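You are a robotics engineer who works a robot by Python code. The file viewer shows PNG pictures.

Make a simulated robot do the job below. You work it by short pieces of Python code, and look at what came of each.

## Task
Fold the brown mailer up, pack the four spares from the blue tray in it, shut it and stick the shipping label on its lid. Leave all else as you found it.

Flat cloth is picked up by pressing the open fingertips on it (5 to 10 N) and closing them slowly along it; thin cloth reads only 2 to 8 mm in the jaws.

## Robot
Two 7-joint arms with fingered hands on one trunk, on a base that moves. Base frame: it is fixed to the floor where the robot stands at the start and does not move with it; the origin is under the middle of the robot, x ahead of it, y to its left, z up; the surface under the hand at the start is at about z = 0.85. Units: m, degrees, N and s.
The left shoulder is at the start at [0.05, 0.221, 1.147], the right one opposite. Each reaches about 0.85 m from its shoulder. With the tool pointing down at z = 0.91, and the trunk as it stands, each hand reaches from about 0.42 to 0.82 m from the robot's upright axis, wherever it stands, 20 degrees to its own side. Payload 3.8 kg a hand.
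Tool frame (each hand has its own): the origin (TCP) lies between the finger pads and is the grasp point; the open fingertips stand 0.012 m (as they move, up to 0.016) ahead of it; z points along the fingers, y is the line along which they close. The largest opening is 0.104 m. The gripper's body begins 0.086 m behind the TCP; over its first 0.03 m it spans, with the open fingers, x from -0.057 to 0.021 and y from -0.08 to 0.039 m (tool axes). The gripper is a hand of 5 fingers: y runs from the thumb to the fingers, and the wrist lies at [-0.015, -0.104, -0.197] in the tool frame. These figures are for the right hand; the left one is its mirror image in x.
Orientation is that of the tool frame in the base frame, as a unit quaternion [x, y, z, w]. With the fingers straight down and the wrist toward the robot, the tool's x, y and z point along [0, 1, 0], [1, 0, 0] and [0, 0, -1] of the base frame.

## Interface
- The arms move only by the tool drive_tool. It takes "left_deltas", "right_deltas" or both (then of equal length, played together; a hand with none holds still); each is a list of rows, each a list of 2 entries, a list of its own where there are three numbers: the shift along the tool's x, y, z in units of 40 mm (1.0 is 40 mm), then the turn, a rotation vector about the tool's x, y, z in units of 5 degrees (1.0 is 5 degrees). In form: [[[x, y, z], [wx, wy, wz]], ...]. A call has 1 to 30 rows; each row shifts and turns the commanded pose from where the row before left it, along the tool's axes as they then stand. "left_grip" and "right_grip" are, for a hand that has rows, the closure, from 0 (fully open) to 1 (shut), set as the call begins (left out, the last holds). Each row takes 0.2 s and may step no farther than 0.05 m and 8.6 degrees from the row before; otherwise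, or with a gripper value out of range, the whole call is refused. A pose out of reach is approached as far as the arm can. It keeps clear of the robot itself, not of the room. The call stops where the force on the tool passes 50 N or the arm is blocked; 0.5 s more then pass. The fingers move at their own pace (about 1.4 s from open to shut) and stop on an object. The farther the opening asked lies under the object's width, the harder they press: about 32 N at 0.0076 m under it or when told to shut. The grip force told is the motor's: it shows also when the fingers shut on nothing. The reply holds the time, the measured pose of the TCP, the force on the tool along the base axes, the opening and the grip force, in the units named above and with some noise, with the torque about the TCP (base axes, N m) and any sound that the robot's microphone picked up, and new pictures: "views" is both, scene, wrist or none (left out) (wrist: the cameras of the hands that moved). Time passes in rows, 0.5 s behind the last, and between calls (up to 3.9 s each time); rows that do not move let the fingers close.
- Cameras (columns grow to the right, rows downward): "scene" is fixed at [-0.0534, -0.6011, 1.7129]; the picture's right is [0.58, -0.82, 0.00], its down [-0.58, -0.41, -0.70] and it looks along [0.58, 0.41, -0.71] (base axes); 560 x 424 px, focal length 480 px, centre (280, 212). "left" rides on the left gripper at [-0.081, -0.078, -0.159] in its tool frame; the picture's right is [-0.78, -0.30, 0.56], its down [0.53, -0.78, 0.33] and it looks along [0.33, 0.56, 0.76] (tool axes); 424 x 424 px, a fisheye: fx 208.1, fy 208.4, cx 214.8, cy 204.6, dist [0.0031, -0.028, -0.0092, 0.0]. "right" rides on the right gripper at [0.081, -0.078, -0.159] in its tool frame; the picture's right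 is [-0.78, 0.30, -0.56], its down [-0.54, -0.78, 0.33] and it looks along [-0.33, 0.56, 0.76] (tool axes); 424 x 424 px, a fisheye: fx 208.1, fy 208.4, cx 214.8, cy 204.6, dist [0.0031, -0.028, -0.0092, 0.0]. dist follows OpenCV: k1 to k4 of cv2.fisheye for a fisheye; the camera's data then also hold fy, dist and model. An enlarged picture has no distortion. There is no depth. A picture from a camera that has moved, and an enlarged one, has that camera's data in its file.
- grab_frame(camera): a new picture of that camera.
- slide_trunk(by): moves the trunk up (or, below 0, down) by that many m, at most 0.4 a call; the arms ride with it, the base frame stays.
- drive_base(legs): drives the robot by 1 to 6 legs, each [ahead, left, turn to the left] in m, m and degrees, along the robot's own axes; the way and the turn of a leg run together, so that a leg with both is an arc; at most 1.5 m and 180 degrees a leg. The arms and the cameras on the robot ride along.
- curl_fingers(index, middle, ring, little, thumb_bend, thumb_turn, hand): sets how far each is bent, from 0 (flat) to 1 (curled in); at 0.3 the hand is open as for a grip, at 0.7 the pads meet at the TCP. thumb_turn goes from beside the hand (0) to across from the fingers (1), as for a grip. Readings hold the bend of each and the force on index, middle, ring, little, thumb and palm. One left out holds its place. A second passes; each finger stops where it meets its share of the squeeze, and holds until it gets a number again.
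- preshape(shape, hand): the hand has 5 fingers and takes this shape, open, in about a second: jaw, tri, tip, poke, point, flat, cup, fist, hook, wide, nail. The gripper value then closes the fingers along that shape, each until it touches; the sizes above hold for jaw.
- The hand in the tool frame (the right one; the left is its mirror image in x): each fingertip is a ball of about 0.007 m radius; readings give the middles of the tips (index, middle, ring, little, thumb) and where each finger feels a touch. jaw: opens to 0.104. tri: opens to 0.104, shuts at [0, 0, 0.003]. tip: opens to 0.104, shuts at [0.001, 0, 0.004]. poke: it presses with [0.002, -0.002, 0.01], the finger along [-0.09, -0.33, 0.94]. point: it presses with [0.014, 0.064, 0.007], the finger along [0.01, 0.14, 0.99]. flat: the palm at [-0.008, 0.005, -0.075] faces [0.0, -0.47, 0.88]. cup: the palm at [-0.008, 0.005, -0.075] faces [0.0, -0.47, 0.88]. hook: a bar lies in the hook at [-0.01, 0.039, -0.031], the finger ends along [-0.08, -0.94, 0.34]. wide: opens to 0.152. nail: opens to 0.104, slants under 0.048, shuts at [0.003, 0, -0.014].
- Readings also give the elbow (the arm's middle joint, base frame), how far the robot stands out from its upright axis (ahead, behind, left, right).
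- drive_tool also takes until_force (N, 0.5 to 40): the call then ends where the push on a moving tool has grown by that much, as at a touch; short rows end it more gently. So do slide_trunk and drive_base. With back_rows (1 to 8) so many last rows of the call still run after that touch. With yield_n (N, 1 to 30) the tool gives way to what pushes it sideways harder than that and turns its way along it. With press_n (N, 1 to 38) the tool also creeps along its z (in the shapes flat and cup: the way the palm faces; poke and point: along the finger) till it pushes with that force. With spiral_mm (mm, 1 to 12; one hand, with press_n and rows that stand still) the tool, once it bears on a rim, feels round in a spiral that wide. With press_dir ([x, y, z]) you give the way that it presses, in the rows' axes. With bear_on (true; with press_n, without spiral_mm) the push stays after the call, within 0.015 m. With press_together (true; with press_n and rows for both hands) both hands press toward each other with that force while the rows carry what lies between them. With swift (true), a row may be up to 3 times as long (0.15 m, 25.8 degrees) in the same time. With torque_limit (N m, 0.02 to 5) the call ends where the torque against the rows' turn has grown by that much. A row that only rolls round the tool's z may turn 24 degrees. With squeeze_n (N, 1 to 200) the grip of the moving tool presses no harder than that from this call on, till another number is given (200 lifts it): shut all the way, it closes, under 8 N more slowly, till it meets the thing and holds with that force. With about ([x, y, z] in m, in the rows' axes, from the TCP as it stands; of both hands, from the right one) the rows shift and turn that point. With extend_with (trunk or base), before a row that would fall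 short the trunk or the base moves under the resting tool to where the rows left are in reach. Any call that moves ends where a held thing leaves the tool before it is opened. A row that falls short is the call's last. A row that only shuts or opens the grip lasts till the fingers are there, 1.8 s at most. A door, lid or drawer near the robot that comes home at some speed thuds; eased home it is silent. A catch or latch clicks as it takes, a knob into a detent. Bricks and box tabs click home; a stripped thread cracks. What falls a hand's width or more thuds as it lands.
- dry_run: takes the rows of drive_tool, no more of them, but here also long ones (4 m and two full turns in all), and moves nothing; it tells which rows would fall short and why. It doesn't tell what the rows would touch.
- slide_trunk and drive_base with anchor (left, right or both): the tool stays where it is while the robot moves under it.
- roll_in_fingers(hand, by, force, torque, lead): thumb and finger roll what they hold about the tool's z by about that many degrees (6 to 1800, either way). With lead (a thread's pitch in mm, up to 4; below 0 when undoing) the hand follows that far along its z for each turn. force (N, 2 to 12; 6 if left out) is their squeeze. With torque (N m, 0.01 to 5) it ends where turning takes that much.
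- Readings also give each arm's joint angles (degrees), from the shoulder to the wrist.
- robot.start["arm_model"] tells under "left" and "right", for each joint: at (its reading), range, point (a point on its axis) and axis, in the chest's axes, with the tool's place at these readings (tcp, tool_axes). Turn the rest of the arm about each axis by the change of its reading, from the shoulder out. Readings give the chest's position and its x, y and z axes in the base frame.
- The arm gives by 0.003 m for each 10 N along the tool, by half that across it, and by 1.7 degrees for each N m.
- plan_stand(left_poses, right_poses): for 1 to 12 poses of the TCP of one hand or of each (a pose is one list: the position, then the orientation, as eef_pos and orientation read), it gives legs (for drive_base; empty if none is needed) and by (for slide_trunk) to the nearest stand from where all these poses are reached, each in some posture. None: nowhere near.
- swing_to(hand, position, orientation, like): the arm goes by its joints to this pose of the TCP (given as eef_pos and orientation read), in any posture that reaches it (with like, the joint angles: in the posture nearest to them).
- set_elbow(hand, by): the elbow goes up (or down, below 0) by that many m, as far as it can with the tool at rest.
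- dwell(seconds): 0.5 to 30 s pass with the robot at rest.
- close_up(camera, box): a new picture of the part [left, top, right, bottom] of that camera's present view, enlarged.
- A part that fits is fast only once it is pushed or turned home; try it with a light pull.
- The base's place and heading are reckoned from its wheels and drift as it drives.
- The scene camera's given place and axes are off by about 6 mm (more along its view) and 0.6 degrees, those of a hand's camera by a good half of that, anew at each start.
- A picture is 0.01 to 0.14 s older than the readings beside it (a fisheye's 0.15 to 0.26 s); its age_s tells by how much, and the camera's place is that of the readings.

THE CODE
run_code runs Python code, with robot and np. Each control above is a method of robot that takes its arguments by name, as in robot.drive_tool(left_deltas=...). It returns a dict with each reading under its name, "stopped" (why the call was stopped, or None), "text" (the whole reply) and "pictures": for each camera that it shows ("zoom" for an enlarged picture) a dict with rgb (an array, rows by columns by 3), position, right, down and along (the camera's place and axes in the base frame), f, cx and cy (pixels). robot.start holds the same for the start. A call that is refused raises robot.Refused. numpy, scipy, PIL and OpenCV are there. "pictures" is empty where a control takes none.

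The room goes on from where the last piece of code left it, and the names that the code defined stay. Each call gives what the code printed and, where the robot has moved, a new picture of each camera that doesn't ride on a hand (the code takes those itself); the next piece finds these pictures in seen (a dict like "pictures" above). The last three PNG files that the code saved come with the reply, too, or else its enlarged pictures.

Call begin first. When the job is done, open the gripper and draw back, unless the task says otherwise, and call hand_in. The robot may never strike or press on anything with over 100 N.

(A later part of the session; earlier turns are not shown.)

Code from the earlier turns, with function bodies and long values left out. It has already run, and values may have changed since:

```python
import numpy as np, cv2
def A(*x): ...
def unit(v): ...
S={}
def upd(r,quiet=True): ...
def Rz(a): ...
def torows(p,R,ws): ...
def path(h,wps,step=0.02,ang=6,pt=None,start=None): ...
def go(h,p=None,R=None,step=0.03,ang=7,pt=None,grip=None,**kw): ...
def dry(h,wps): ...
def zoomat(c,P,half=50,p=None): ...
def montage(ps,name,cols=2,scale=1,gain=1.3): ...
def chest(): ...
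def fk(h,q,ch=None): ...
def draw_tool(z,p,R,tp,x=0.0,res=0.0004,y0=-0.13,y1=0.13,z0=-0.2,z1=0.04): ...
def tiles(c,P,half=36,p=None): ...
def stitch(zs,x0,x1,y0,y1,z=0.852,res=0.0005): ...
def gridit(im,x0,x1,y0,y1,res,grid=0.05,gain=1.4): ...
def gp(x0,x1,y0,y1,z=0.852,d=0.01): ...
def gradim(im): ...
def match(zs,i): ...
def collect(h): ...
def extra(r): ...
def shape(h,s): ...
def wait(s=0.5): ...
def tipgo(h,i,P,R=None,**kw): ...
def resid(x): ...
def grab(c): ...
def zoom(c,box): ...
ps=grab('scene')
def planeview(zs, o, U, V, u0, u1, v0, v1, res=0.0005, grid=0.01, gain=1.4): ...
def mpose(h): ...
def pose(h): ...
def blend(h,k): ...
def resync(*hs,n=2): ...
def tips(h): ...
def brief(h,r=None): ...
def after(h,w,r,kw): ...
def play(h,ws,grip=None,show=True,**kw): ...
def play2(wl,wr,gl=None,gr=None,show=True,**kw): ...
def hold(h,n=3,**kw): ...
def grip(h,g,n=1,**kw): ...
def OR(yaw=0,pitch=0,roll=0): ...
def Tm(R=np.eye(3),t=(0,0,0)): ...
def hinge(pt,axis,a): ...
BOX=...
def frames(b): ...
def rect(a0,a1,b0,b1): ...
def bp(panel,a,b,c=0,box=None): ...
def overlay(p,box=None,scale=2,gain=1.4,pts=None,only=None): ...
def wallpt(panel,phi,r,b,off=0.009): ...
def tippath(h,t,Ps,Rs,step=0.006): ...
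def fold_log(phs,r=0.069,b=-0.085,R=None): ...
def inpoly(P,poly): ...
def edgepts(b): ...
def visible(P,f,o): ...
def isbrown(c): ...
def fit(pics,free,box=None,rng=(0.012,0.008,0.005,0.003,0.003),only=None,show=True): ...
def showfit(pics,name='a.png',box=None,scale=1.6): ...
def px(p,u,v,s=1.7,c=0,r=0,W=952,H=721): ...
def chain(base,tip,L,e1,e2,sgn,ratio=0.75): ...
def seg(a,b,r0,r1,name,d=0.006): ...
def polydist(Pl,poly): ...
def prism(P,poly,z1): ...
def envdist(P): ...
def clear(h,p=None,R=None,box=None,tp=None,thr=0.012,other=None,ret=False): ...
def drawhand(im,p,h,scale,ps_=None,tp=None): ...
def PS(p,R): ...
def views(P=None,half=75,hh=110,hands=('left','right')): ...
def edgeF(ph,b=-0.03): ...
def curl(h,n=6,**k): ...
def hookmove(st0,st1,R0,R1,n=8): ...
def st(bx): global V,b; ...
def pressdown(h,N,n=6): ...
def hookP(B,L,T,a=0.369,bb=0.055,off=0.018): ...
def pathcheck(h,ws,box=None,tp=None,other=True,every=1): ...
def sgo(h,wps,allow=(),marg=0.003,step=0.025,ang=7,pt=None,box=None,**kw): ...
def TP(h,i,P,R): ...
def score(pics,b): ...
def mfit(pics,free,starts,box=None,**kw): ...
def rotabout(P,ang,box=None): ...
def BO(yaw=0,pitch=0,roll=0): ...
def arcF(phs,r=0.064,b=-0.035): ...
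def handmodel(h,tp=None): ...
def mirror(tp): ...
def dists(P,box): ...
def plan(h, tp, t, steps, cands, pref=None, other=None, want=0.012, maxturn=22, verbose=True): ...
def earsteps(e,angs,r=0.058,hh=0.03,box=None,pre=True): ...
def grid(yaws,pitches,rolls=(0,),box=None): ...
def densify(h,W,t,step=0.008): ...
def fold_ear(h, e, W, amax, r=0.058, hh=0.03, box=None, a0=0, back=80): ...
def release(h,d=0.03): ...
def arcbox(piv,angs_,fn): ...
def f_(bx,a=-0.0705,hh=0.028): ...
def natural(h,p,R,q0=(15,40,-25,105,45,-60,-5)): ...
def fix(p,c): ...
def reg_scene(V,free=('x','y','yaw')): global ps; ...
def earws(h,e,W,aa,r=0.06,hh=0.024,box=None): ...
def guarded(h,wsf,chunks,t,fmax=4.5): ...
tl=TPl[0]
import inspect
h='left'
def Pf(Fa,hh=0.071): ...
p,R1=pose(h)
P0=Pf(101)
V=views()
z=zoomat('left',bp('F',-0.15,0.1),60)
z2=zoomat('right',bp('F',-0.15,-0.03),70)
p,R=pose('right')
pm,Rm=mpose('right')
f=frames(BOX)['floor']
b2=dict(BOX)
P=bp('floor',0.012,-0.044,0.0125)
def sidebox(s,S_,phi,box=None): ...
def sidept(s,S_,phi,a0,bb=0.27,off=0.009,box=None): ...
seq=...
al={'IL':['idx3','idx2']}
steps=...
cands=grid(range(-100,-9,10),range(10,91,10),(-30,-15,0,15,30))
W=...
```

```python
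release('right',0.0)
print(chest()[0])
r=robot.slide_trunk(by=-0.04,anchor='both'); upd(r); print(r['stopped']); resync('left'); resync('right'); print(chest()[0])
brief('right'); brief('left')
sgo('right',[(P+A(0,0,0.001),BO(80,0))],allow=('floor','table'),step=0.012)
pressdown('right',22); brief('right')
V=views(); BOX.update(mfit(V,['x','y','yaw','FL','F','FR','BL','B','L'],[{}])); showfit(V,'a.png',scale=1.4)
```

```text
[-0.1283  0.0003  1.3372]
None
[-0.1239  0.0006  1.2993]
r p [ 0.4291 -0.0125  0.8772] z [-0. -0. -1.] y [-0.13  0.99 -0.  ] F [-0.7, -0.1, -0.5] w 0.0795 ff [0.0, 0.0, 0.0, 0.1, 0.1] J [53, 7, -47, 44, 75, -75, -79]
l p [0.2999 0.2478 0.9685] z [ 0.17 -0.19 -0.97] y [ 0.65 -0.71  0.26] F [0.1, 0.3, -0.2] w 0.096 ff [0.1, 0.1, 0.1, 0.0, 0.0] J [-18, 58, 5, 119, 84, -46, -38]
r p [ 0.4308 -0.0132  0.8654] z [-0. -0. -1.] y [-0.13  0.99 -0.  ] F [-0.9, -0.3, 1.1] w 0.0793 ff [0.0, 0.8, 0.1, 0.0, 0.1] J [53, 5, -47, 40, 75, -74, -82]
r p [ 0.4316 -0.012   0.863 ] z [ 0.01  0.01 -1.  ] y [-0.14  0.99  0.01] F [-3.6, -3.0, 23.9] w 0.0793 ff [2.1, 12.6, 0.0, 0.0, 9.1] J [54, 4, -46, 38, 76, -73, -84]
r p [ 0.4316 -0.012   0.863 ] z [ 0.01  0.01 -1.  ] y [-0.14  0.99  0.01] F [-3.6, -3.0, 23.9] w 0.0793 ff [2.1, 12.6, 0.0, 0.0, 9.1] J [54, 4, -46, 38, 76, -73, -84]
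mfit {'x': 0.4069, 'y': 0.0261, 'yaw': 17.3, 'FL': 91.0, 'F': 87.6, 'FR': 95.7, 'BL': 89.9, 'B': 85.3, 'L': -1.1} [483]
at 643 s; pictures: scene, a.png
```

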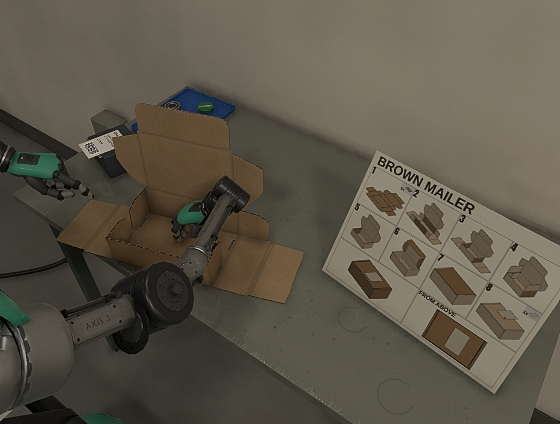

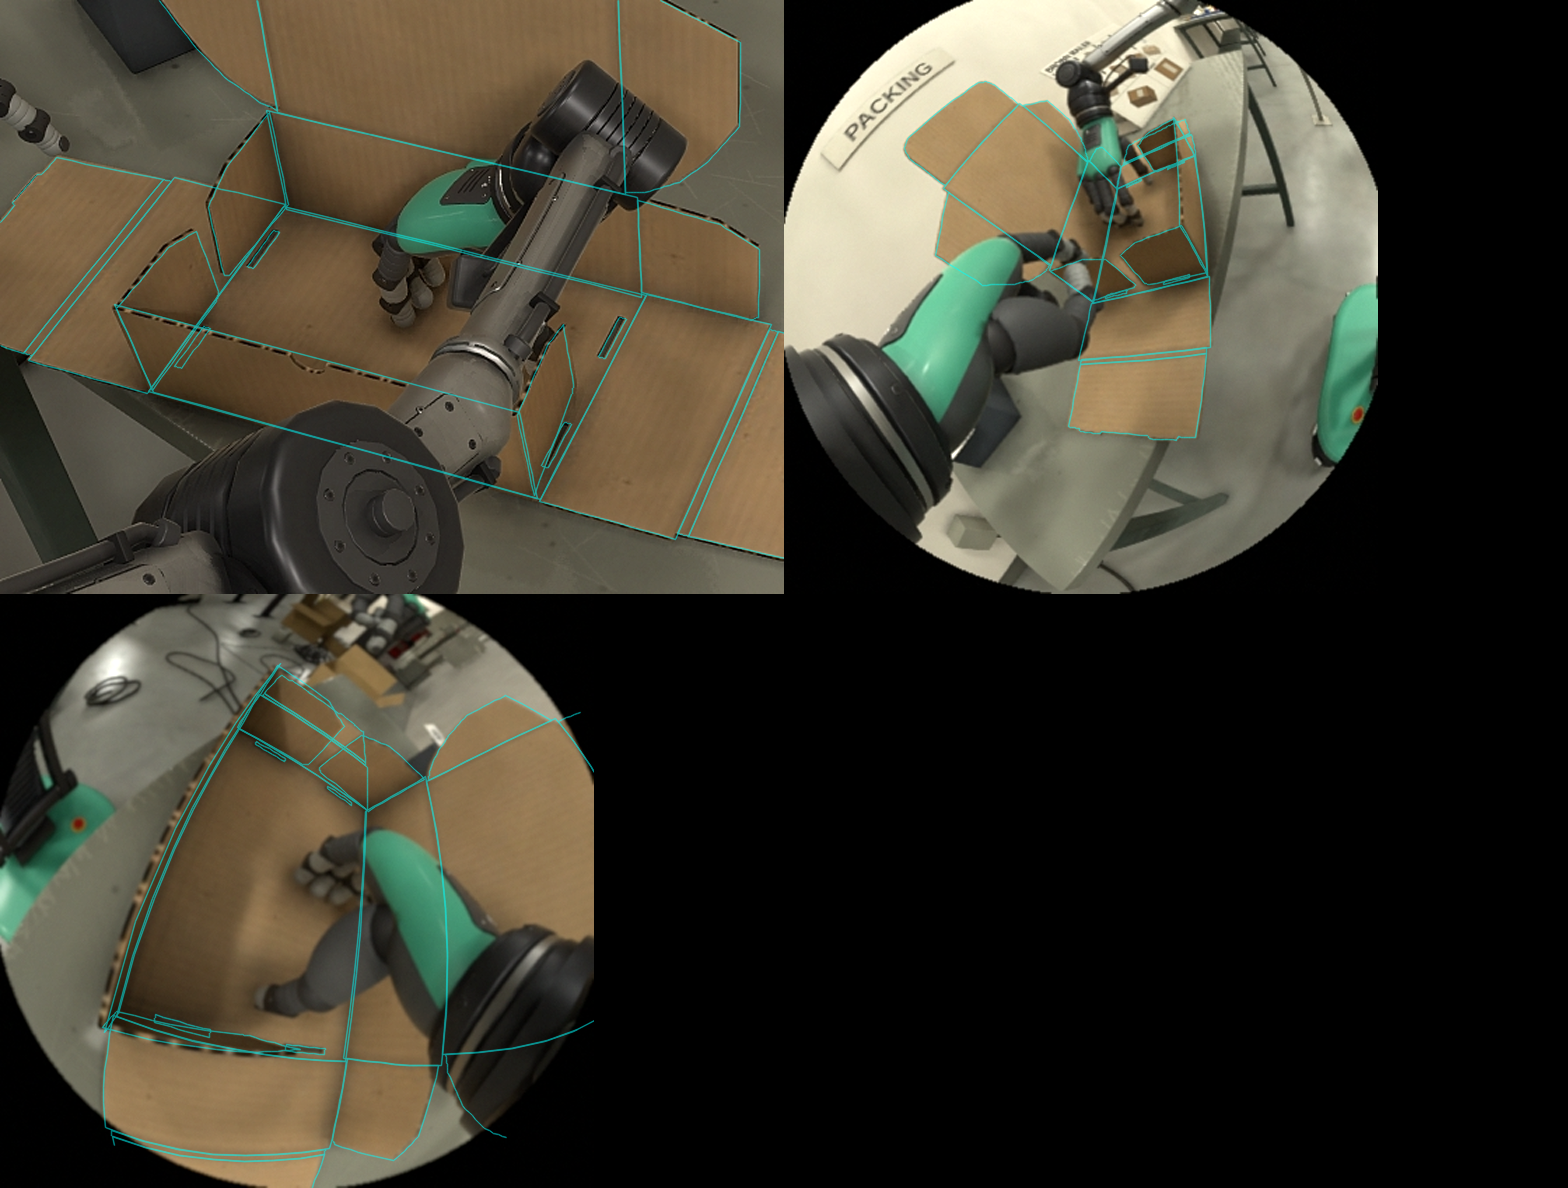

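```python
h='left'
steps=[(sidept('L',0,0,-0.06,bb=0.268,off=0.024),sidebox('L',0,0),{})]+[(sidept('L',*q,bb=0.268 if i<1 else 0.264),sidebox('L',q[0],q[1]),al) for i,q in enumerate(seq[1:])]
W=plan('left',None,tl,steps,cands,pref=lambda c: ((c[0]+65)/40)**2*0.2+((c[1]-45)/40)**2*0.2+(c[2]/15)**2*0.1,other=pose('right'),want=0.008,verbose=False)
p0,R0=W[0]; back=-R0[:,2]*A(1,1,0); back=unit(back)
wp=[(p0+back*0.05+A(0,0,0.13),R0),(p0+back*0.05,R0),(p0,R0)]
print(dry(h,wp+W[1:]))
sgo(h,wp,step=0.02)
for k in (1,2,3):
    play(h,path(h,[W[k]],step=0.008,pt=tl))
V=views(); b2=mfit(V,['SL','PL','IL'],[dict(SL=38,PL=16,IL=16),dict(SL=45,PL=8,IL=8)]); showfit(V,'a.png',box=b2,scale=1.4)
```

```text
every row is in reach
left fingertips at the last pose, as now bent (base frame): [[0.356, 0.083, 0.949], [0.309, 0.159, 0.979], [0.315, 0.173, 0.983], [0.322, 0.183, 0.987], [0.324, 0.107, 0.964]]
l p [0.2505 0.2923 0.7732] z [ 0.73 -0.46 -0.5 ] y [ 0.42 -0.27  0.87] F [-0.1, -0.4, -1.0] w 0.096 ff [0.1, 0.1, 0.0, 0.0, 0.0] J [-11, 10, 24, 56, 129, -77, -134]
l p [0.2533 0.2945 0.816 ] z [ 0.64 -0.58 -0.5 ] y [ 0.37 -0.34  0.87] F [-0.8, 1.4, -0.8] w 0.096 ff [0.6, 0.0, 0.1, 0.0, 0.1] J [-12, 16, 22, 63, 127, -80, -124]
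l p [0.2536 0.2859 0.8595] z [ 0.57 -0.52 -0.64] y [ 0.47 -0.43  0.77] F [0.1, 0.5, -1.3] w 0.0003 ff [1.0, 0.0, 0.0, 0.0, 0.0] J [-23, 18, 21, 88, 122, -64, -109]
l p [0.2698 0.254  0.9036] z [ 0.57 -0.52 -0.64] y [ 0.47 -0.43  0.77] F [-1.8, -0.3, -0.7] w 0.0003 ff [1.1, 0.0, 0.1, 0.0, 0.1] J [-26, 19, 18, 100, 119, -57, -101]
mfit {'SL': 47.1, 'PL': 22.3, 'IL': -14.2} [410, 422]
at 652 s; pictures: scene, a.png
```

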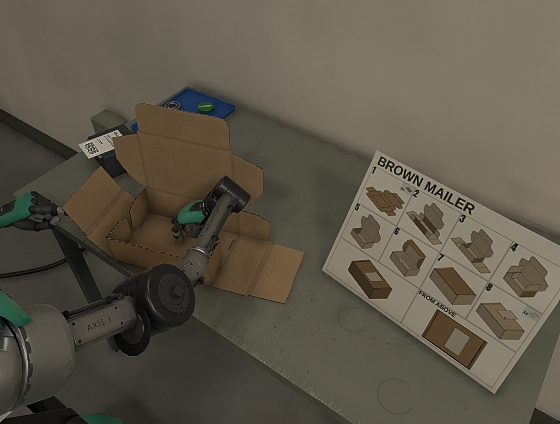

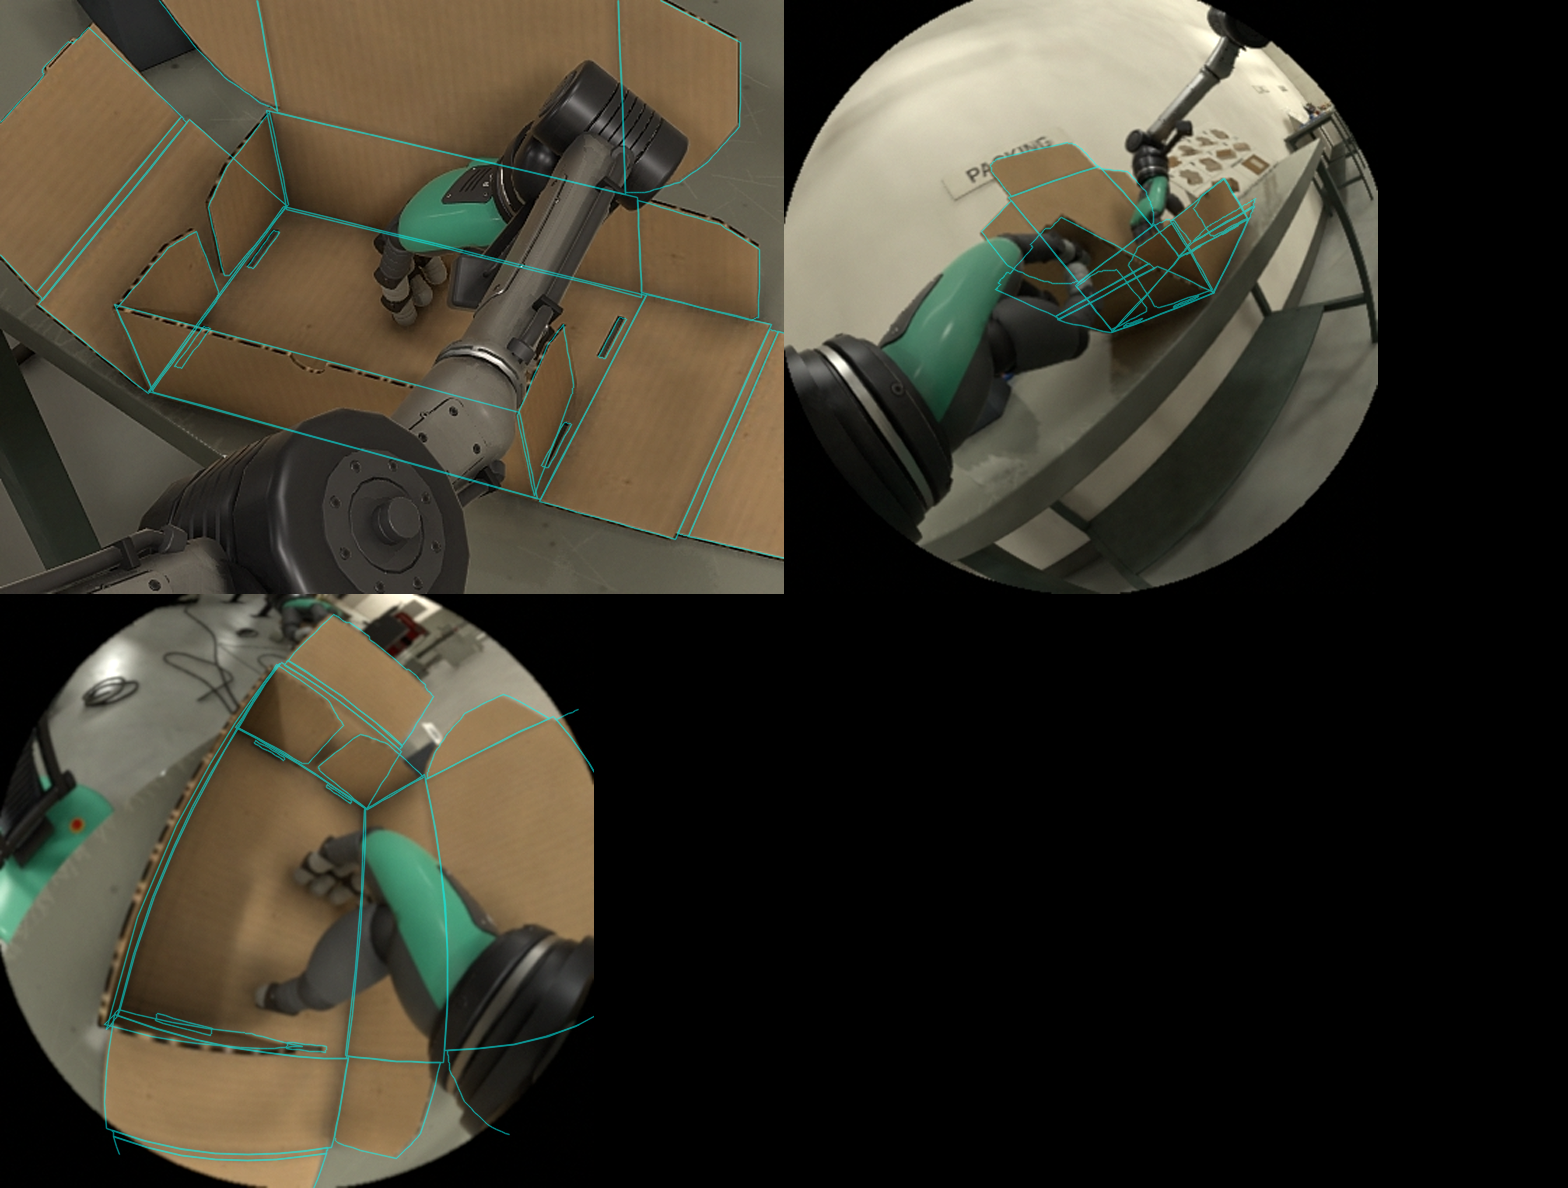

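```python
for k in (4,5,6,7):
    play(h,path(h,[W[k]],step=0.008,pt=tl))
    if max(S['left_finger forces'])>6: break
V=views(); b2=mfit(V,['SL','PL','IL','F','B','L'],[dict(SL=90,PL=30,IL=30),dict(SL=90,PL=50,IL=8),dict(SL=90,PL=8,IL=50)]); 
z=zoomat('left',bp('SL',-0.08,0.2,0,b2),50); z2=zoomat('scene',bp('SL',-0.03,0.2,0,b2),40,ps)
showfit([V[0],V[2]],'a.png',box=b2,scale=1.4); montage([z['rgb'],z2['rgb']],'b.png',cols=2,gain=1)
```

```text
l p [0.2829 0.2233 0.9264] z [ 0.56 -0.52 -0.64] y [ 0.47 -0.44  0.76] F [-0.4, 0.6, -1.1] w 0.0003 ff [0.9, 0.0, 0.0, 0.0, 0.0] J [-26, 19, 15, 106, 115, -51, -96]
l p [0.2989 0.1898 0.9373] z [ 0.56 -0.52 -0.64] y [ 0.47 -0.44  0.76] F [0.2, 0.6, -0.1] w 0.0961 ff [0.8, 0.0, 0.0, 0.0, 0.1] J [-24, 18, 10, 109, 110, -46, -92]
l p [0.3107 0.1536 0.946 ] z [ 0.48 -0.44 -0.76] y [ 0.56 -0.51  0.65] F [-0.6, 1.6, 0.2] w 0.0002 ff [1.9, 0.0, 0.1, 0.0, 0.0] J [-21, 28, 0, 116, 90, -33, -67]
l p [0.3179 0.1394 0.9396] z [ 0.37 -0.34 -0.86] y [ 0.64 -0.58  0.5 ] F [-1.2, 1.6, 0.7] w 0.0002 ff [2.1, 0.1, 0.0, 0.0, 0.0] J [-15, 32, -6, 119, 66, -37, -41]
mfit {'SL': 92.2, 'PL': -111.8, 'IL': 168.0, 'F': 87.8, 'B': 85.4, 'L': -1.6} [475, 476, 493]
at 659 s; pictures: scene, a.png, b.png
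```

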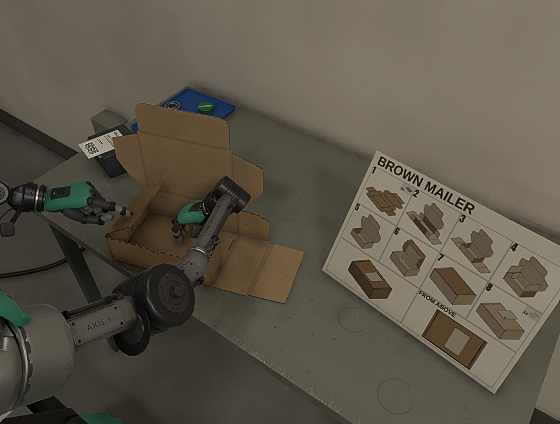

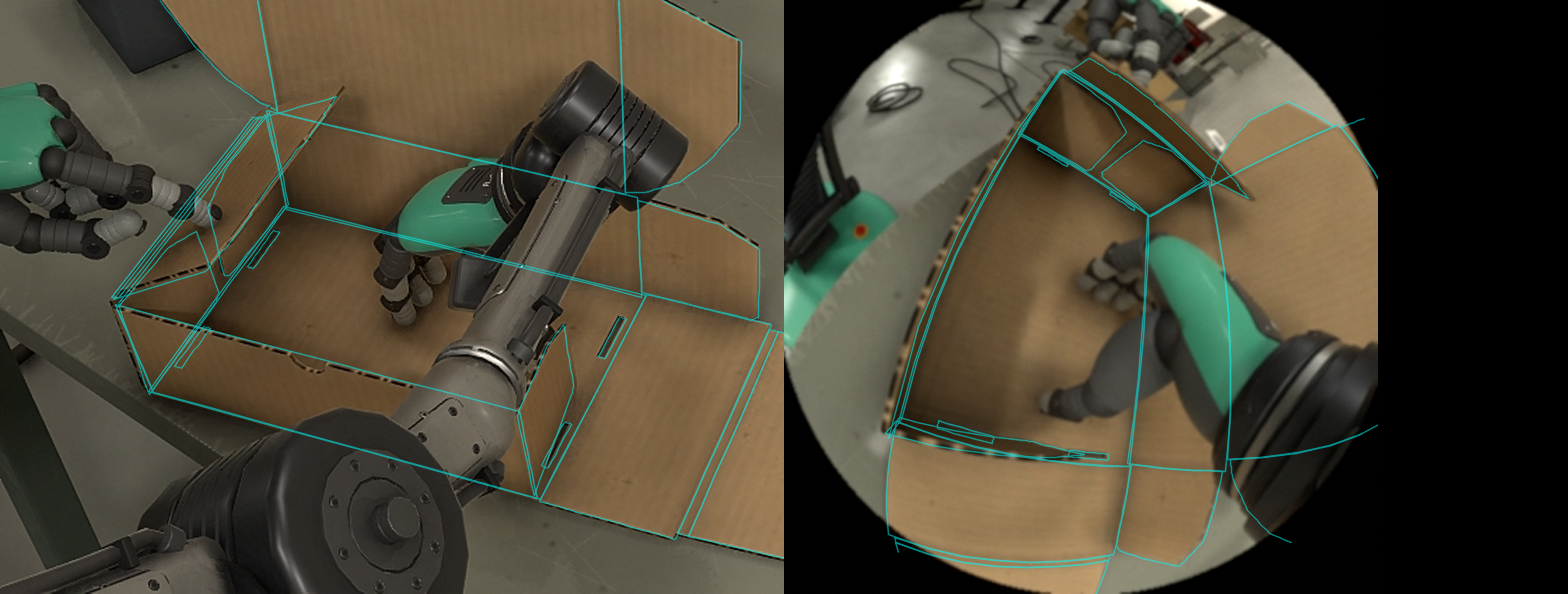

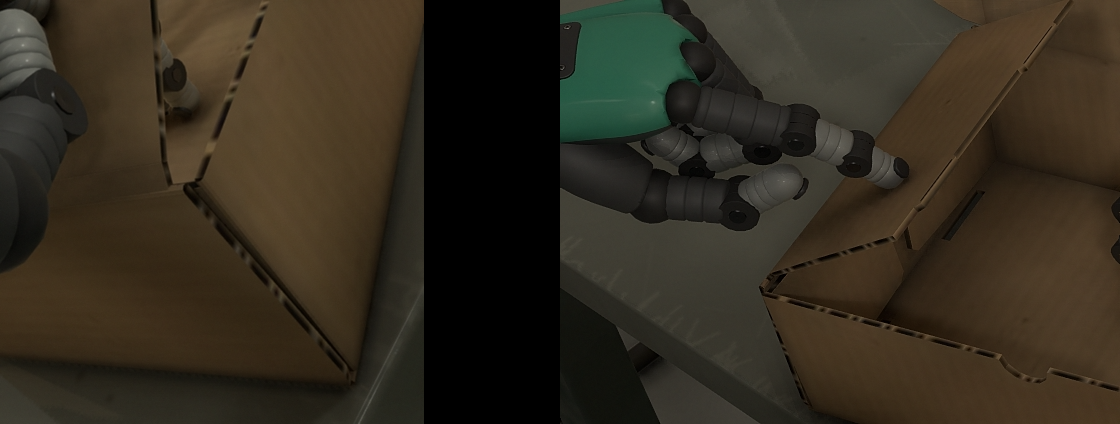

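```python
play(h,path(h,[W[8]],step=0.006,pt=tl)); wait()
for k in (7,6,5,4):
    play(h,path(h,[W[k]],step=0.015,pt=tl),show=False)
p,R=pose(h); go(h,p+Rz(BOX['yaw'])@A(0,0.05,0.02),R); wait()
def fitside(V,s,starts,extra=()):
    # spine creases tied together
    out=[]
    for S_,phi in starts:
        b2=sidebox(s,S_,phi)
        for it in range(2):
            b2=fit(V,['S'+s,'I'+s]+list(extra),box=b2,show=False,rng=(0.02,0.012,0.007,0.004,0.003) if it==0 else (0.004,0.003)); ph=b2['P'+s]+b2['I'+s]; b2['P'+s]=b2['I'+s]=ph/2
        out.append((score(V,b2),b2))
    sc,b2=max(out,key=lambda o:o[0]); print('side',round(b2['S'+s],1),round(2*b2['P'+s],1),{k:round(b2[k],4 if k in 'xyz' else 1) for k in extra},[int(o[0]) for o in out]); return b2
V=views(); BOX.update(fitside(V,'L',[(55,20),(55,45),(65,50),(45,40)])); showfit(V,'a.png',scale=1.4)
```

```text
l p [0.3234 0.1322 0.9264] z [ 0.26 -0.23 -0.94] y [ 0.69 -0.63  0.35] F [-1.7, 1.4, 2.5] w 0.0002 ff [1.9, 0.0, 0.0, 0.0, 0.0] J [-8, 30, -10, 118, 52, -48, -28]
l p [0.2682 0.2725 0.9468] z [ 0.56 -0.52 -0.64] y [ 0.48 -0.43  0.76] F [0.1, 0.0, -0.1] w 0.0 ff [0.1, 0.1, 0.1, 0.1, 0.1] J [-30, 25, 21, 106, 123, -54, -97]
side 66.4 42.9 {} [460, 474, 473, 424]
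at 666 s; pictures: scene, a.png
```

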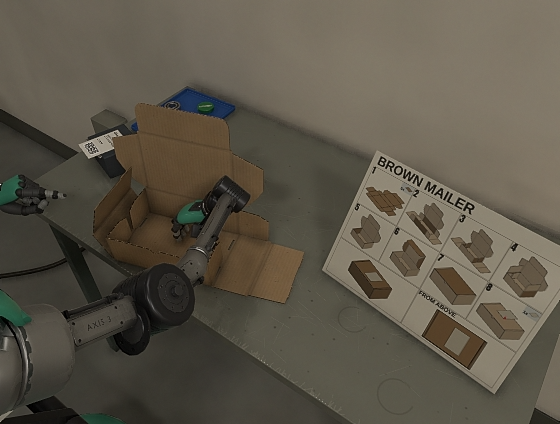

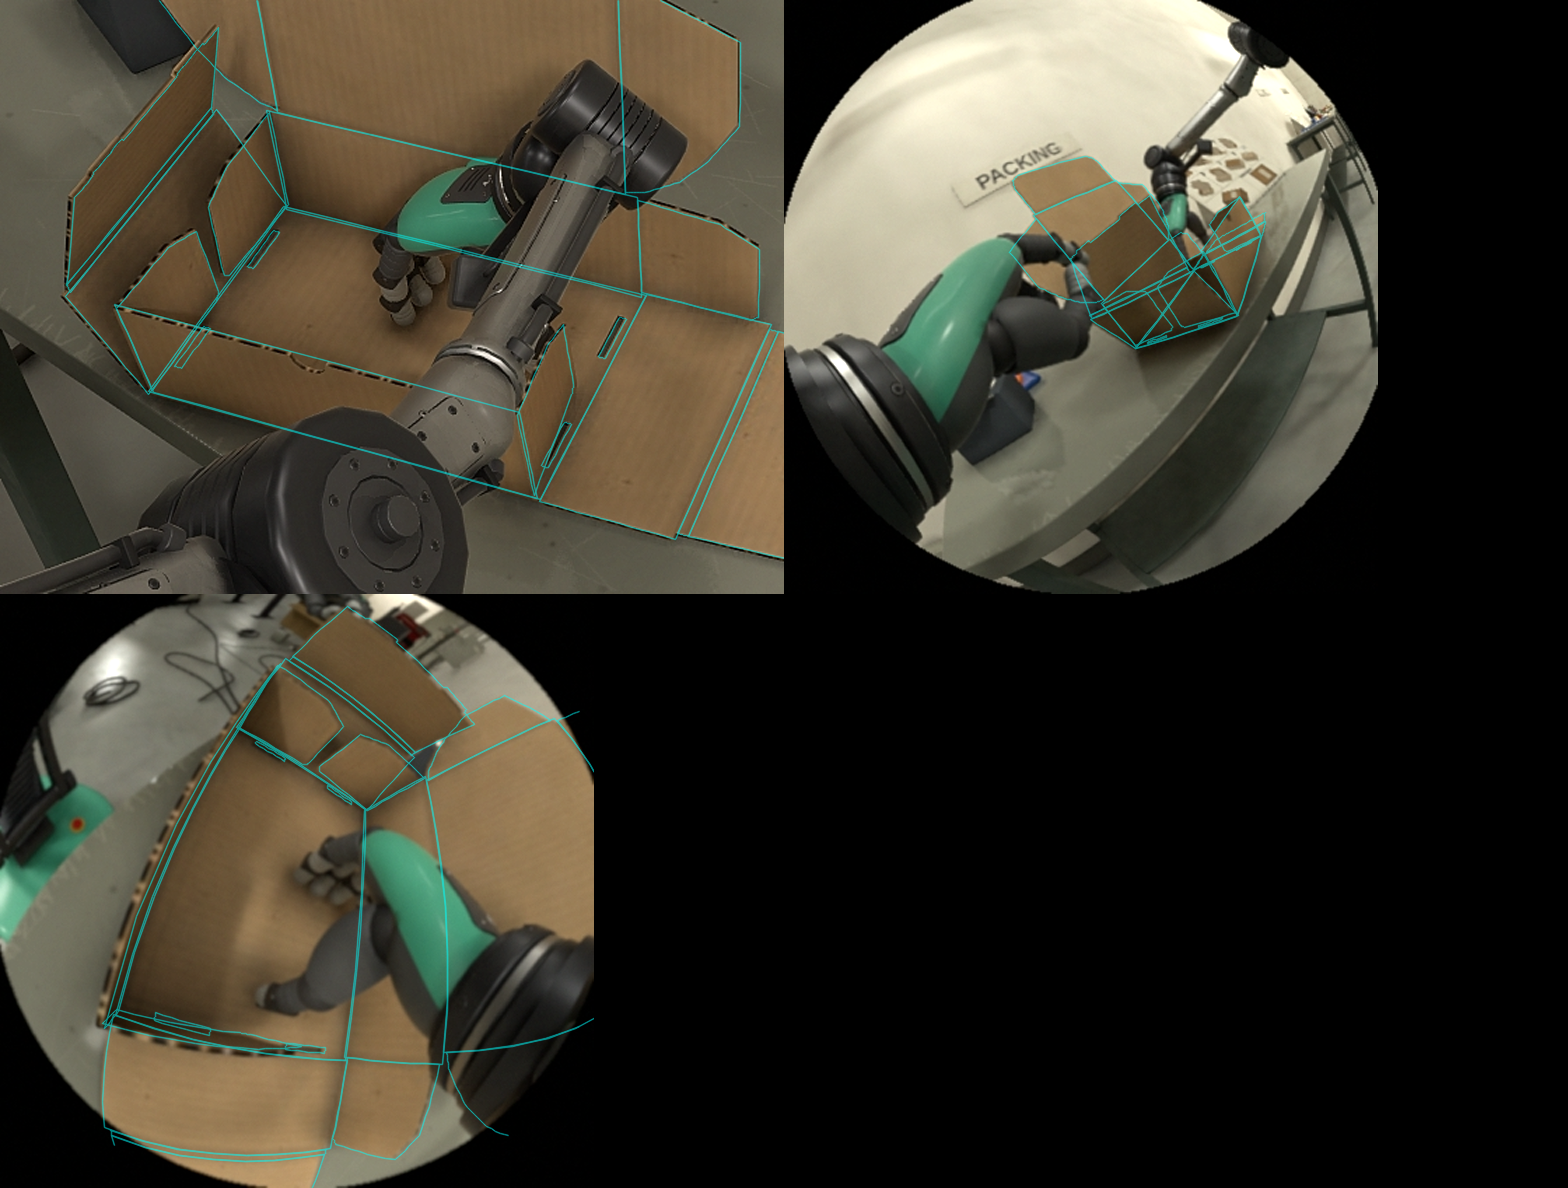

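```python
sgo(h,[(A(0.27,0.30,0.97),BO(-85,35))])
shape(h,'jaw')
def tooltips(h):
    p,R=mpose(h); return (A(S[h+'_fingertips']).reshape(5,3)-p)@R if False else (tips(h)-p)@R
JT={}
for g in (1.0,0.85,0.7,0.55,0.4,0.25):
    grip(h,g); JT[g]=tooltips(h); print(g,np.round(JT[g],4).tolist())
```

```text
l p [0.2706 0.2998 0.9697] z [ 0.22 -0.53 -0.82] y [ 0.32 -0.76  0.57] F [-0.1, -0.6, -0.2] w 0.0 ff [0.0, 0.0, 0.0, 0.0, 0.0] J [-17, 48, 14, 97, 121, -72, -86]
l p [0.2711 0.2998 0.9693] z [ 0.22 -0.53 -0.82] y [ 0.32 -0.76  0.57] F [-0.3, 0.2, -0.2] w 0.014 ff [0.0, 0.1, 0.0, 0.1, 0.0] J [-17, 48, 14, 97, 121, -72, -86]
1.0 [[-0.0059, 0.0437, 0.0042], [0.0111, 0.0036, 0.0036], [0.0265, 0.003, 0.001], [0.0416, 0.0056, -0.0116], [-0.0015, -0.0034, 0.0032]]
l p [0.2709 0.3    0.9694] z [ 0.23 -0.52 -0.82] y [ 0.32 -0.76  0.57] F [0.6, 0.2, -0.3] w 0.0153 ff [0.0, 0.0, 0.0, 0.0, 0.0] J [-17, 48, 14, 97, 121, -72, -86]
0.85 [[-0.0057, 0.0156, 0.0037], [0.0112, 0.0149, 0.0037], [0.0267, 0.0149, 0.0006], [0.0424, 0.0167, -0.0122], [-0.0002, -0.015, 0.0031]]
l p [0.2708 0.2999 0.9694] z [ 0.23 -0.52 -0.82] y [ 0.32 -0.76  0.57] F [-0.5, 0.2, -0.1] w 0.0312 ff [0.0, 0.0, 0.0, 0.1, 0.1] J [-17, 48, 14, 97, 121, -72, -86]
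0.7 [[-0.0057, 0.0214, 0.0042], [0.0109, 0.0227, 0.004], [0.0268, 0.0233, -0.0007], [0.0434, 0.025, -0.0123], [0.0004, -0.0238, 0.0031]]
l p [0.2709 0.2998 0.9694] z [ 0.23 -0.52 -0.82] y [ 0.32 -0.76  0.57] F [-0.9, 1.2, 0.2] w 0.0451 ff [0.0, 0.0, 0.0, 0.0, 0.1] J [-17, 48, 14, 97, 121, -72, -86]
0.55 [[-0.0057, 0.0295, 0.004], [0.0108, 0.0299, 0.0044], [0.0284, 0.0309, 0.0003], [0.0429, 0.0329, -0.0121], [0.001, -0.0309, 0.0029]]
l p [0.2709 0.3    0.9693] z [ 0.23 -0.52 -0.82] y [ 0.32 -0.76  0.57] F [-0.2, -0.2, -0.3] w 0.061 ff [0.0, 0.0, 0.1, 0.0, 0.0] J [-17, 48, 14, 97, 121, -72, -86]
0.4 [[-0.0062, 0.0385, 0.0044], [0.0112, 0.038, 0.0039], [0.0279, 0.0388, 0.0002], [0.0431, 0.0409, -0.0119], [-0.0006, -0.039, 0.0034]]
l p [0.271  0.2998 0.9694] z [ 0.23 -0.52 -0.82] y [ 0.32 -0.76  0.57] F [0.5, -0.1, -0.2] w 0.0768 ff [0.0, 0.0, 0.0, 0.0, 0.1] J [-17, 48, 14, 97, 121, -72, -86]
0.25 [[-0.0055, 0.0457, 0.0041], [0.0103, 0.0464, 0.0036], [0.028, 0.0457, -0.0001], [0.043, 0.0476, -0.015], [-0.0, -0.0476, 0.003]]
at 679 s; pictures: scene
```

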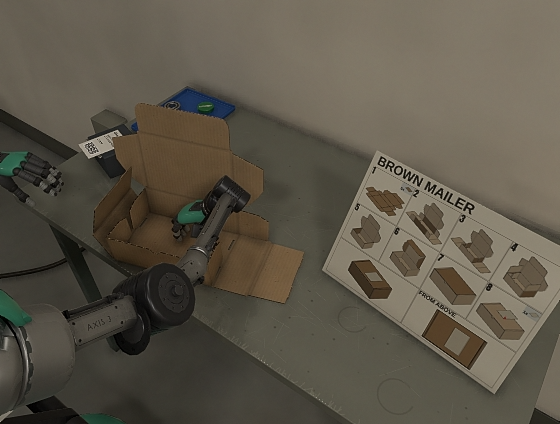

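```python
def jawtips(h,g):
    s=1 if h=='left' else -1; y=0.059-0.052*g
    return A([[-0.006*s,y,0.004],[0.011*s,y,0.004],[0.0275*s,y+0.0005,0.0],[0.043*s,y+0.002,-0.012],[0,-y-0.001,0.003]])
def tuckpose(h,s,S_,phi,pitch,g=None,a0=-0.005,bb=0.264,yaw=90,tb=0.134,box=None):
    box=BOX if box is None else box; sg=1 if s=='L' else -1
    P=sidept(s,S_,phi,a0,bb=bb,box=box); R=Rz(box['yaw'])@OR(-sg*yaw,pitch)
    Pb=(np.linalg.inv(frames(box)['floor'])@np.r_[P,1])[:3]
    if g is None:
        d=(tb-sg*Pb[1])/np.cos(np.radians(pitch))/np.sin(np.radians(yaw)); g=float(np.clip((0.119-d)/0.104,0,1))
    t=jawtips(h,g); return P-R@t[1],R,g
TS=[(58,36,50,0.35),(70,45,45,0.35),(82,50,40,0.35),(90,55,38,0.35),(90,72,34,0.35),(90,88,30,None),(90,102,27,None),(90,116,23,None),(90,130,19,None),(90,144,15,None),(90,156,11,None),(90,168,8,None),(90,180,6,None)]
TW=[]
for S_,phi,pi_,g in TS:
    p,R,g=tuckpose('left','L',S_,phi,pi_,g); TW.append((p,R,g)); b2=sidebox('L',S_,phi)
    print(S_,phi,pi_,round(g,2),np.round(p,3),clear('left',p,R,box=b2,tp=jawtips('left',g),other=pose('right'),thr=0.008))
print(dry('left',[w[:2] for w in TW]))
```

```text
58 36 50 0.35 [0.331 0.215 0.95 ] IL:idx3 0,mid3 0,ring3 3,mid2 4
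70 45 45 0.35 [0.341 0.183 0.958] IL:idx3 0,mid3 0,ring3 4
82 50 40 0.35 [0.35  0.155 0.958] IL:idx3 0,mid3 0,ring3 4
90 55 38 0.35 [0.356 0.135 0.952] IL:idx3 0,mid3 0,ring3 4
90 72 34 0.35 [0.359 0.127 0.942] IL:idx3 0,mid3 0,ring3 4
90 88 30 0.42 [0.361 0.12  0.932] FL:th3 5 | SL:th3 1 | IL:idx3 0,mid3 0,ring3 4
90 102 27 0.43 [0.361 0.119 0.92 ] FL:th3 5 | SL:th3 1 | IL:idx3 0,mid3 0,ring3 3
90 116 23 0.47 [0.361 0.12  0.91 ] FL:th3 5 | SL:th3 1 | IL:idx3 0,mid3 0,ring3 3
90 130 19 0.54 [0.36  0.122 0.901] FL:th3 5 | SL:th3 1 | IL:idx3 0,mid3 0,ring3 2
90 144 15 0.63 [0.359 0.125 0.894] FL:th3 4 | SL:th3 1 | IL:idx3 0,mid3 0,ring3 2,lit3 8
90 156 11 0.72 [0.358 0.129 0.889] FL:th3 4 | SL:th3 1 | IL:idx3 0,mid3 0,ring3 1,lit3 6
90 168 8 0.82 [0.357 0.133 0.886] FL:th3 4 | SL:th3 1 | IL:mid3 0,idx3 0,ring3 1,lit3 3
90 180 6 0.92 [0.355 0.138 0.883] BL:ring3 4,lit3 4 | FL:mid3 2,idx3 2,th3 4 | SL:th3 1,mid3 6,idx3 6,ring3 6 | IL:mid3 0,idx3 0,ring3 0,lit3 0
every row is in reach
left fingertips at the last pose, as now bent (base frame): [[0.361, 0.091, 0.885], [0.378, 0.096, 0.885], [0.394, 0.101, 0.889], [0.407, 0.105, 0.904], [0.34, 0.181, 0.876]]
at 679 s; pictures: scene
```

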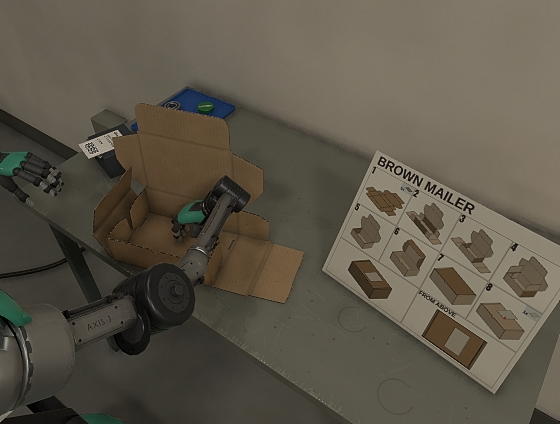

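```python
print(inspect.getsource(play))
grip(h,0.35)
sgo(h,[(TW[0][0]+Rz(BOX['yaw'])@A(0,0.02,0),TW[0][1])],step=0.02)
def tuckstep(h,w,step=0.005,**kw):
    p,R,g=w; ws=path(h,[(p,R)],step=step,ang=3)
    p0,R0=pose(h); rows=torows(p0,R0,ws); rows+= [[[0,0,0],[0,0,0]]]*max(0,2-len(rows))
    r=robot.drive_tool(**{h+'_deltas':rows,h+'_grip':float(g)},**kw); upd(r)
    return r
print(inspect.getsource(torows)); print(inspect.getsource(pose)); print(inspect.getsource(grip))
```

```text
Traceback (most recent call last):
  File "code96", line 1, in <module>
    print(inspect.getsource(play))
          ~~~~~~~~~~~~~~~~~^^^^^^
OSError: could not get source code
at 679 s; pictures: none, as the robot has not moved
```

```python
import os
grip(h,0.35)
sgo(h,[(TW[0][0]+Rz(BOX['yaw'])@A(0,0.02,0),TW[0][1])],step=0.02)
def tuckstep(h,w,step=0.005,**kw):
    p,R,g=w; ws=path(h,[(p,R)],step=step,ang=3)
    if len(ws)<2: ws=list(ws)+[ws[-1]]
    return play(h,ws,grip=float(g),**kw)
for k in range(0,7):
    tuckstep(h,TW[k],step=0.008 if k<4 else 0.005)
    if max(S['left_finger forces'])>7: break
V=views(); b2=fitside(V,'L',[(90,100),(86,105)],extra=('F','B')); 
z=zoomat('left',bp('SL',-0.07,0.2,0,b2),60); z2=zoomat('scene',bp('SL',-0.0,0.2,0,b2),45,ps)
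showfit([V[0],V[2]],'a.png',box=b2,scale=1.4); montage([z['rgb'],z2['rgb']],'b.png',cols=2,gain=1.2)
```

```text
l p [0.2708 0.2999 0.9694] z [ 0.23 -0.52 -0.82] y [ 0.32 -0.76  0.57] F [0.3, 0.2, 0.3] w 0.0645 ff [0.1, 0.0, 0.0, 0.0, 0.0] J [-17, 48, 14, 97, 121, -72, -86]
l p [0.3258 0.2328 0.9491] z [ 0.22 -0.74 -0.64] y [ 0.19 -0.61  0.77] F [-0.4, -0.5, -0.2] w 0.0677 ff [0.1, 0.1, 0.0, 0.1, 0.0] J [5, 36, -1, 77, 125, -80, -97]
l p [0.3314 0.2136 0.9491] z [ 0.23 -0.73 -0.64] y [ 0.19 -0.61  0.77] F [-0.9, 0.6, -0.7] w 0.0677 ff [0.0, 0.1, 0.1, 0.0, 0.0] J [5, 34, -2, 79, 123, -77, -96]
l p [0.341  0.1835 0.9594] z [ 0.21 -0.68 -0.71] y [ 0.21 -0.68  0.71] F [-0.5, 0.0, -0.1] w 0.0676 ff [0.1, 0.1, 0.0, 0.0, 0.0] J [6, 36, -7, 86, 119, -70, -90]
l p [0.3498 0.1543 0.9598] z [ 0.19 -0.61 -0.77] y [ 0.23 -0.73  0.64] F [0.4, 0.3, 0.7] w 0.0679 ff [0.1, 0.3, 0.1, 0.0, 0.0] J [9, 36, -11, 89, 112, -65, -83]
l p [0.3546 0.1329 0.9528] z [ 0.18 -0.59 -0.79] y [ 0.24 -0.75  0.62] F [-0.1, -0.2, 0.8] w 0.0677 ff [0.0, 0.9, 0.0, 0.0, 0.0] J [11, 35, -14, 90, 108, -62, -80]
l p [0.356  0.1266 0.9421] z [ 0.17 -0.53 -0.83] y [ 0.25 -0.79  0.56] F [-1.1, 0.4, 1.3] w 0.0677 ff [0.1, 1.2, 0.0, 0.1, 0.0] J [12, 35, -17, 90, 104, -61, -78]
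l p [0.3609 0.1194 0.9307] z [ 0.15 -0.48 -0.86] y [ 0.25 -0.83  0.5 ] F [-0.3, 1.0, 1.4] w 0.0654 ff [0.0, 1.7, 0.1, 0.0, 0.1] J [15, 35, -20, 90, 100, -60, -74]
l p [0.3609 0.1201 0.9215] z [ 0.13 -0.43 -0.89] y [ 0.26 -0.85  0.45] F [-0.8, 0.2, 2.0] w 0.0596 ff [0.4, 1.7, 0.0, 0.0, 0.0] J [16, 36, -22, 89, 97, -60, -72]
side 88.6 109.6 {'F': 88.3, 'B': 85.3} [441, 442]
at 689 s; pictures: scene, a.png, b.png
```

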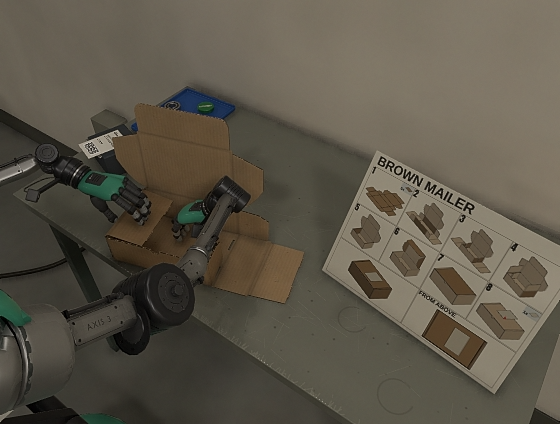

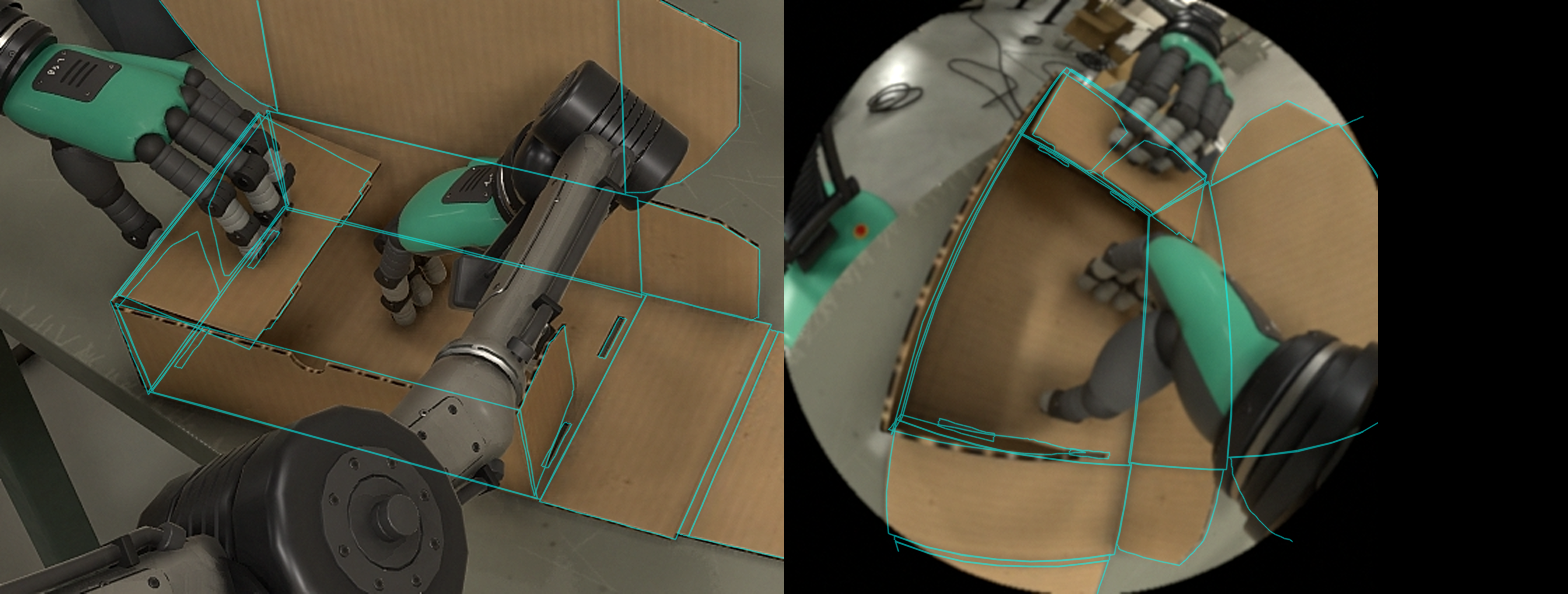

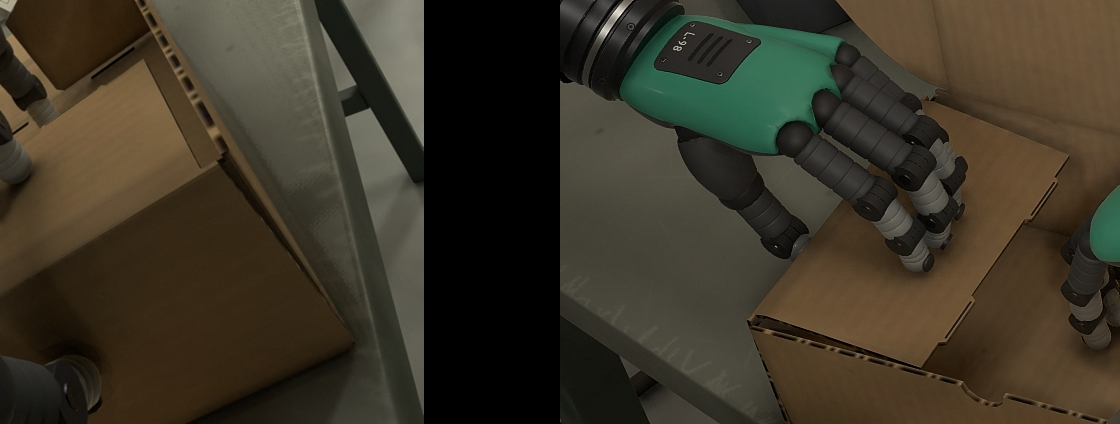

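```python
for k in range(7,13):
    r=tuckstep(h,TW[k],step=0.004,squeeze_n=15)
    if max(S['left_finger forces'])>9: print('force'); break
V=views(); b2=fitside(V,'L',[(90,170),(88,178)],extra=('F','B')); 
z=zoomat('right',bp('floor',0.0,0.118,0.01,b2),50); z2=zoomat('scene',bp('SL',-0.0,0.16,0,b2),45,ps)
showfit([V[0],V[2]],'a.png',box=b2,scale=1.4); montage([z['rgb'],z2['rgb']],'b.png',cols=2,gain=1.4)
```

```text
l p [0.361  0.1213 0.9123] z [ 0.12 -0.37 -0.92] y [ 0.27 -0.88  0.39] F [-0.2, 0.5, 3.4] w 0.0504 ff [1.5, 0.5, 0.8, 0.1, 3.5] J [18, 36, -25, 90, 93, -59, -69]
l p [0.3605 0.1237 0.904 ] z [ 0.1  -0.31 -0.94] y [ 0.28 -0.9   0.33] F [-0.5, 0.6, 4.3] w 0.045 ff [1.4, 0.4, 1.0, 0.0, 3.1] J [19, 36, -27, 90, 89, -59, -65]
l p [0.3595 0.1265 0.8977] z [ 0.08 -0.25 -0.96] y [ 0.29 -0.92  0.26] F [-2.8, 2.4, 4.7] w 0.0376 ff [2.8, 0.4, 0.1, 0.0, 3.8] J [20, 37, -29, 90, 85, -60, -62]
l p [0.3579 0.1333 0.892 ] z [ 0.06 -0.18 -0.98] y [ 0.29 -0.94  0.19] F [-1.1, 3.3, 6.1] w 0.0272 ff [3.0, 1.0, 0.0, 0.0, 6.3] J [22, 38, -31, 90, 81, -61, -58]
l p [0.358  0.1328 0.8888] z [ 0.04 -0.14 -0.99] y [ 0.29 -0.95  0.15] F [1.0, -2.1, 5.2] w 0.0228 ff [9.6, 4.6, 0.4, 0.4, 9.8] J [23, 38, -32, 91, 79, -62, -56]
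force
side 89.3 181.6 {'F': 87.6, 'B': 87.5} [394, 415]
at 695 s; pictures: scene, a.png, b.png
```

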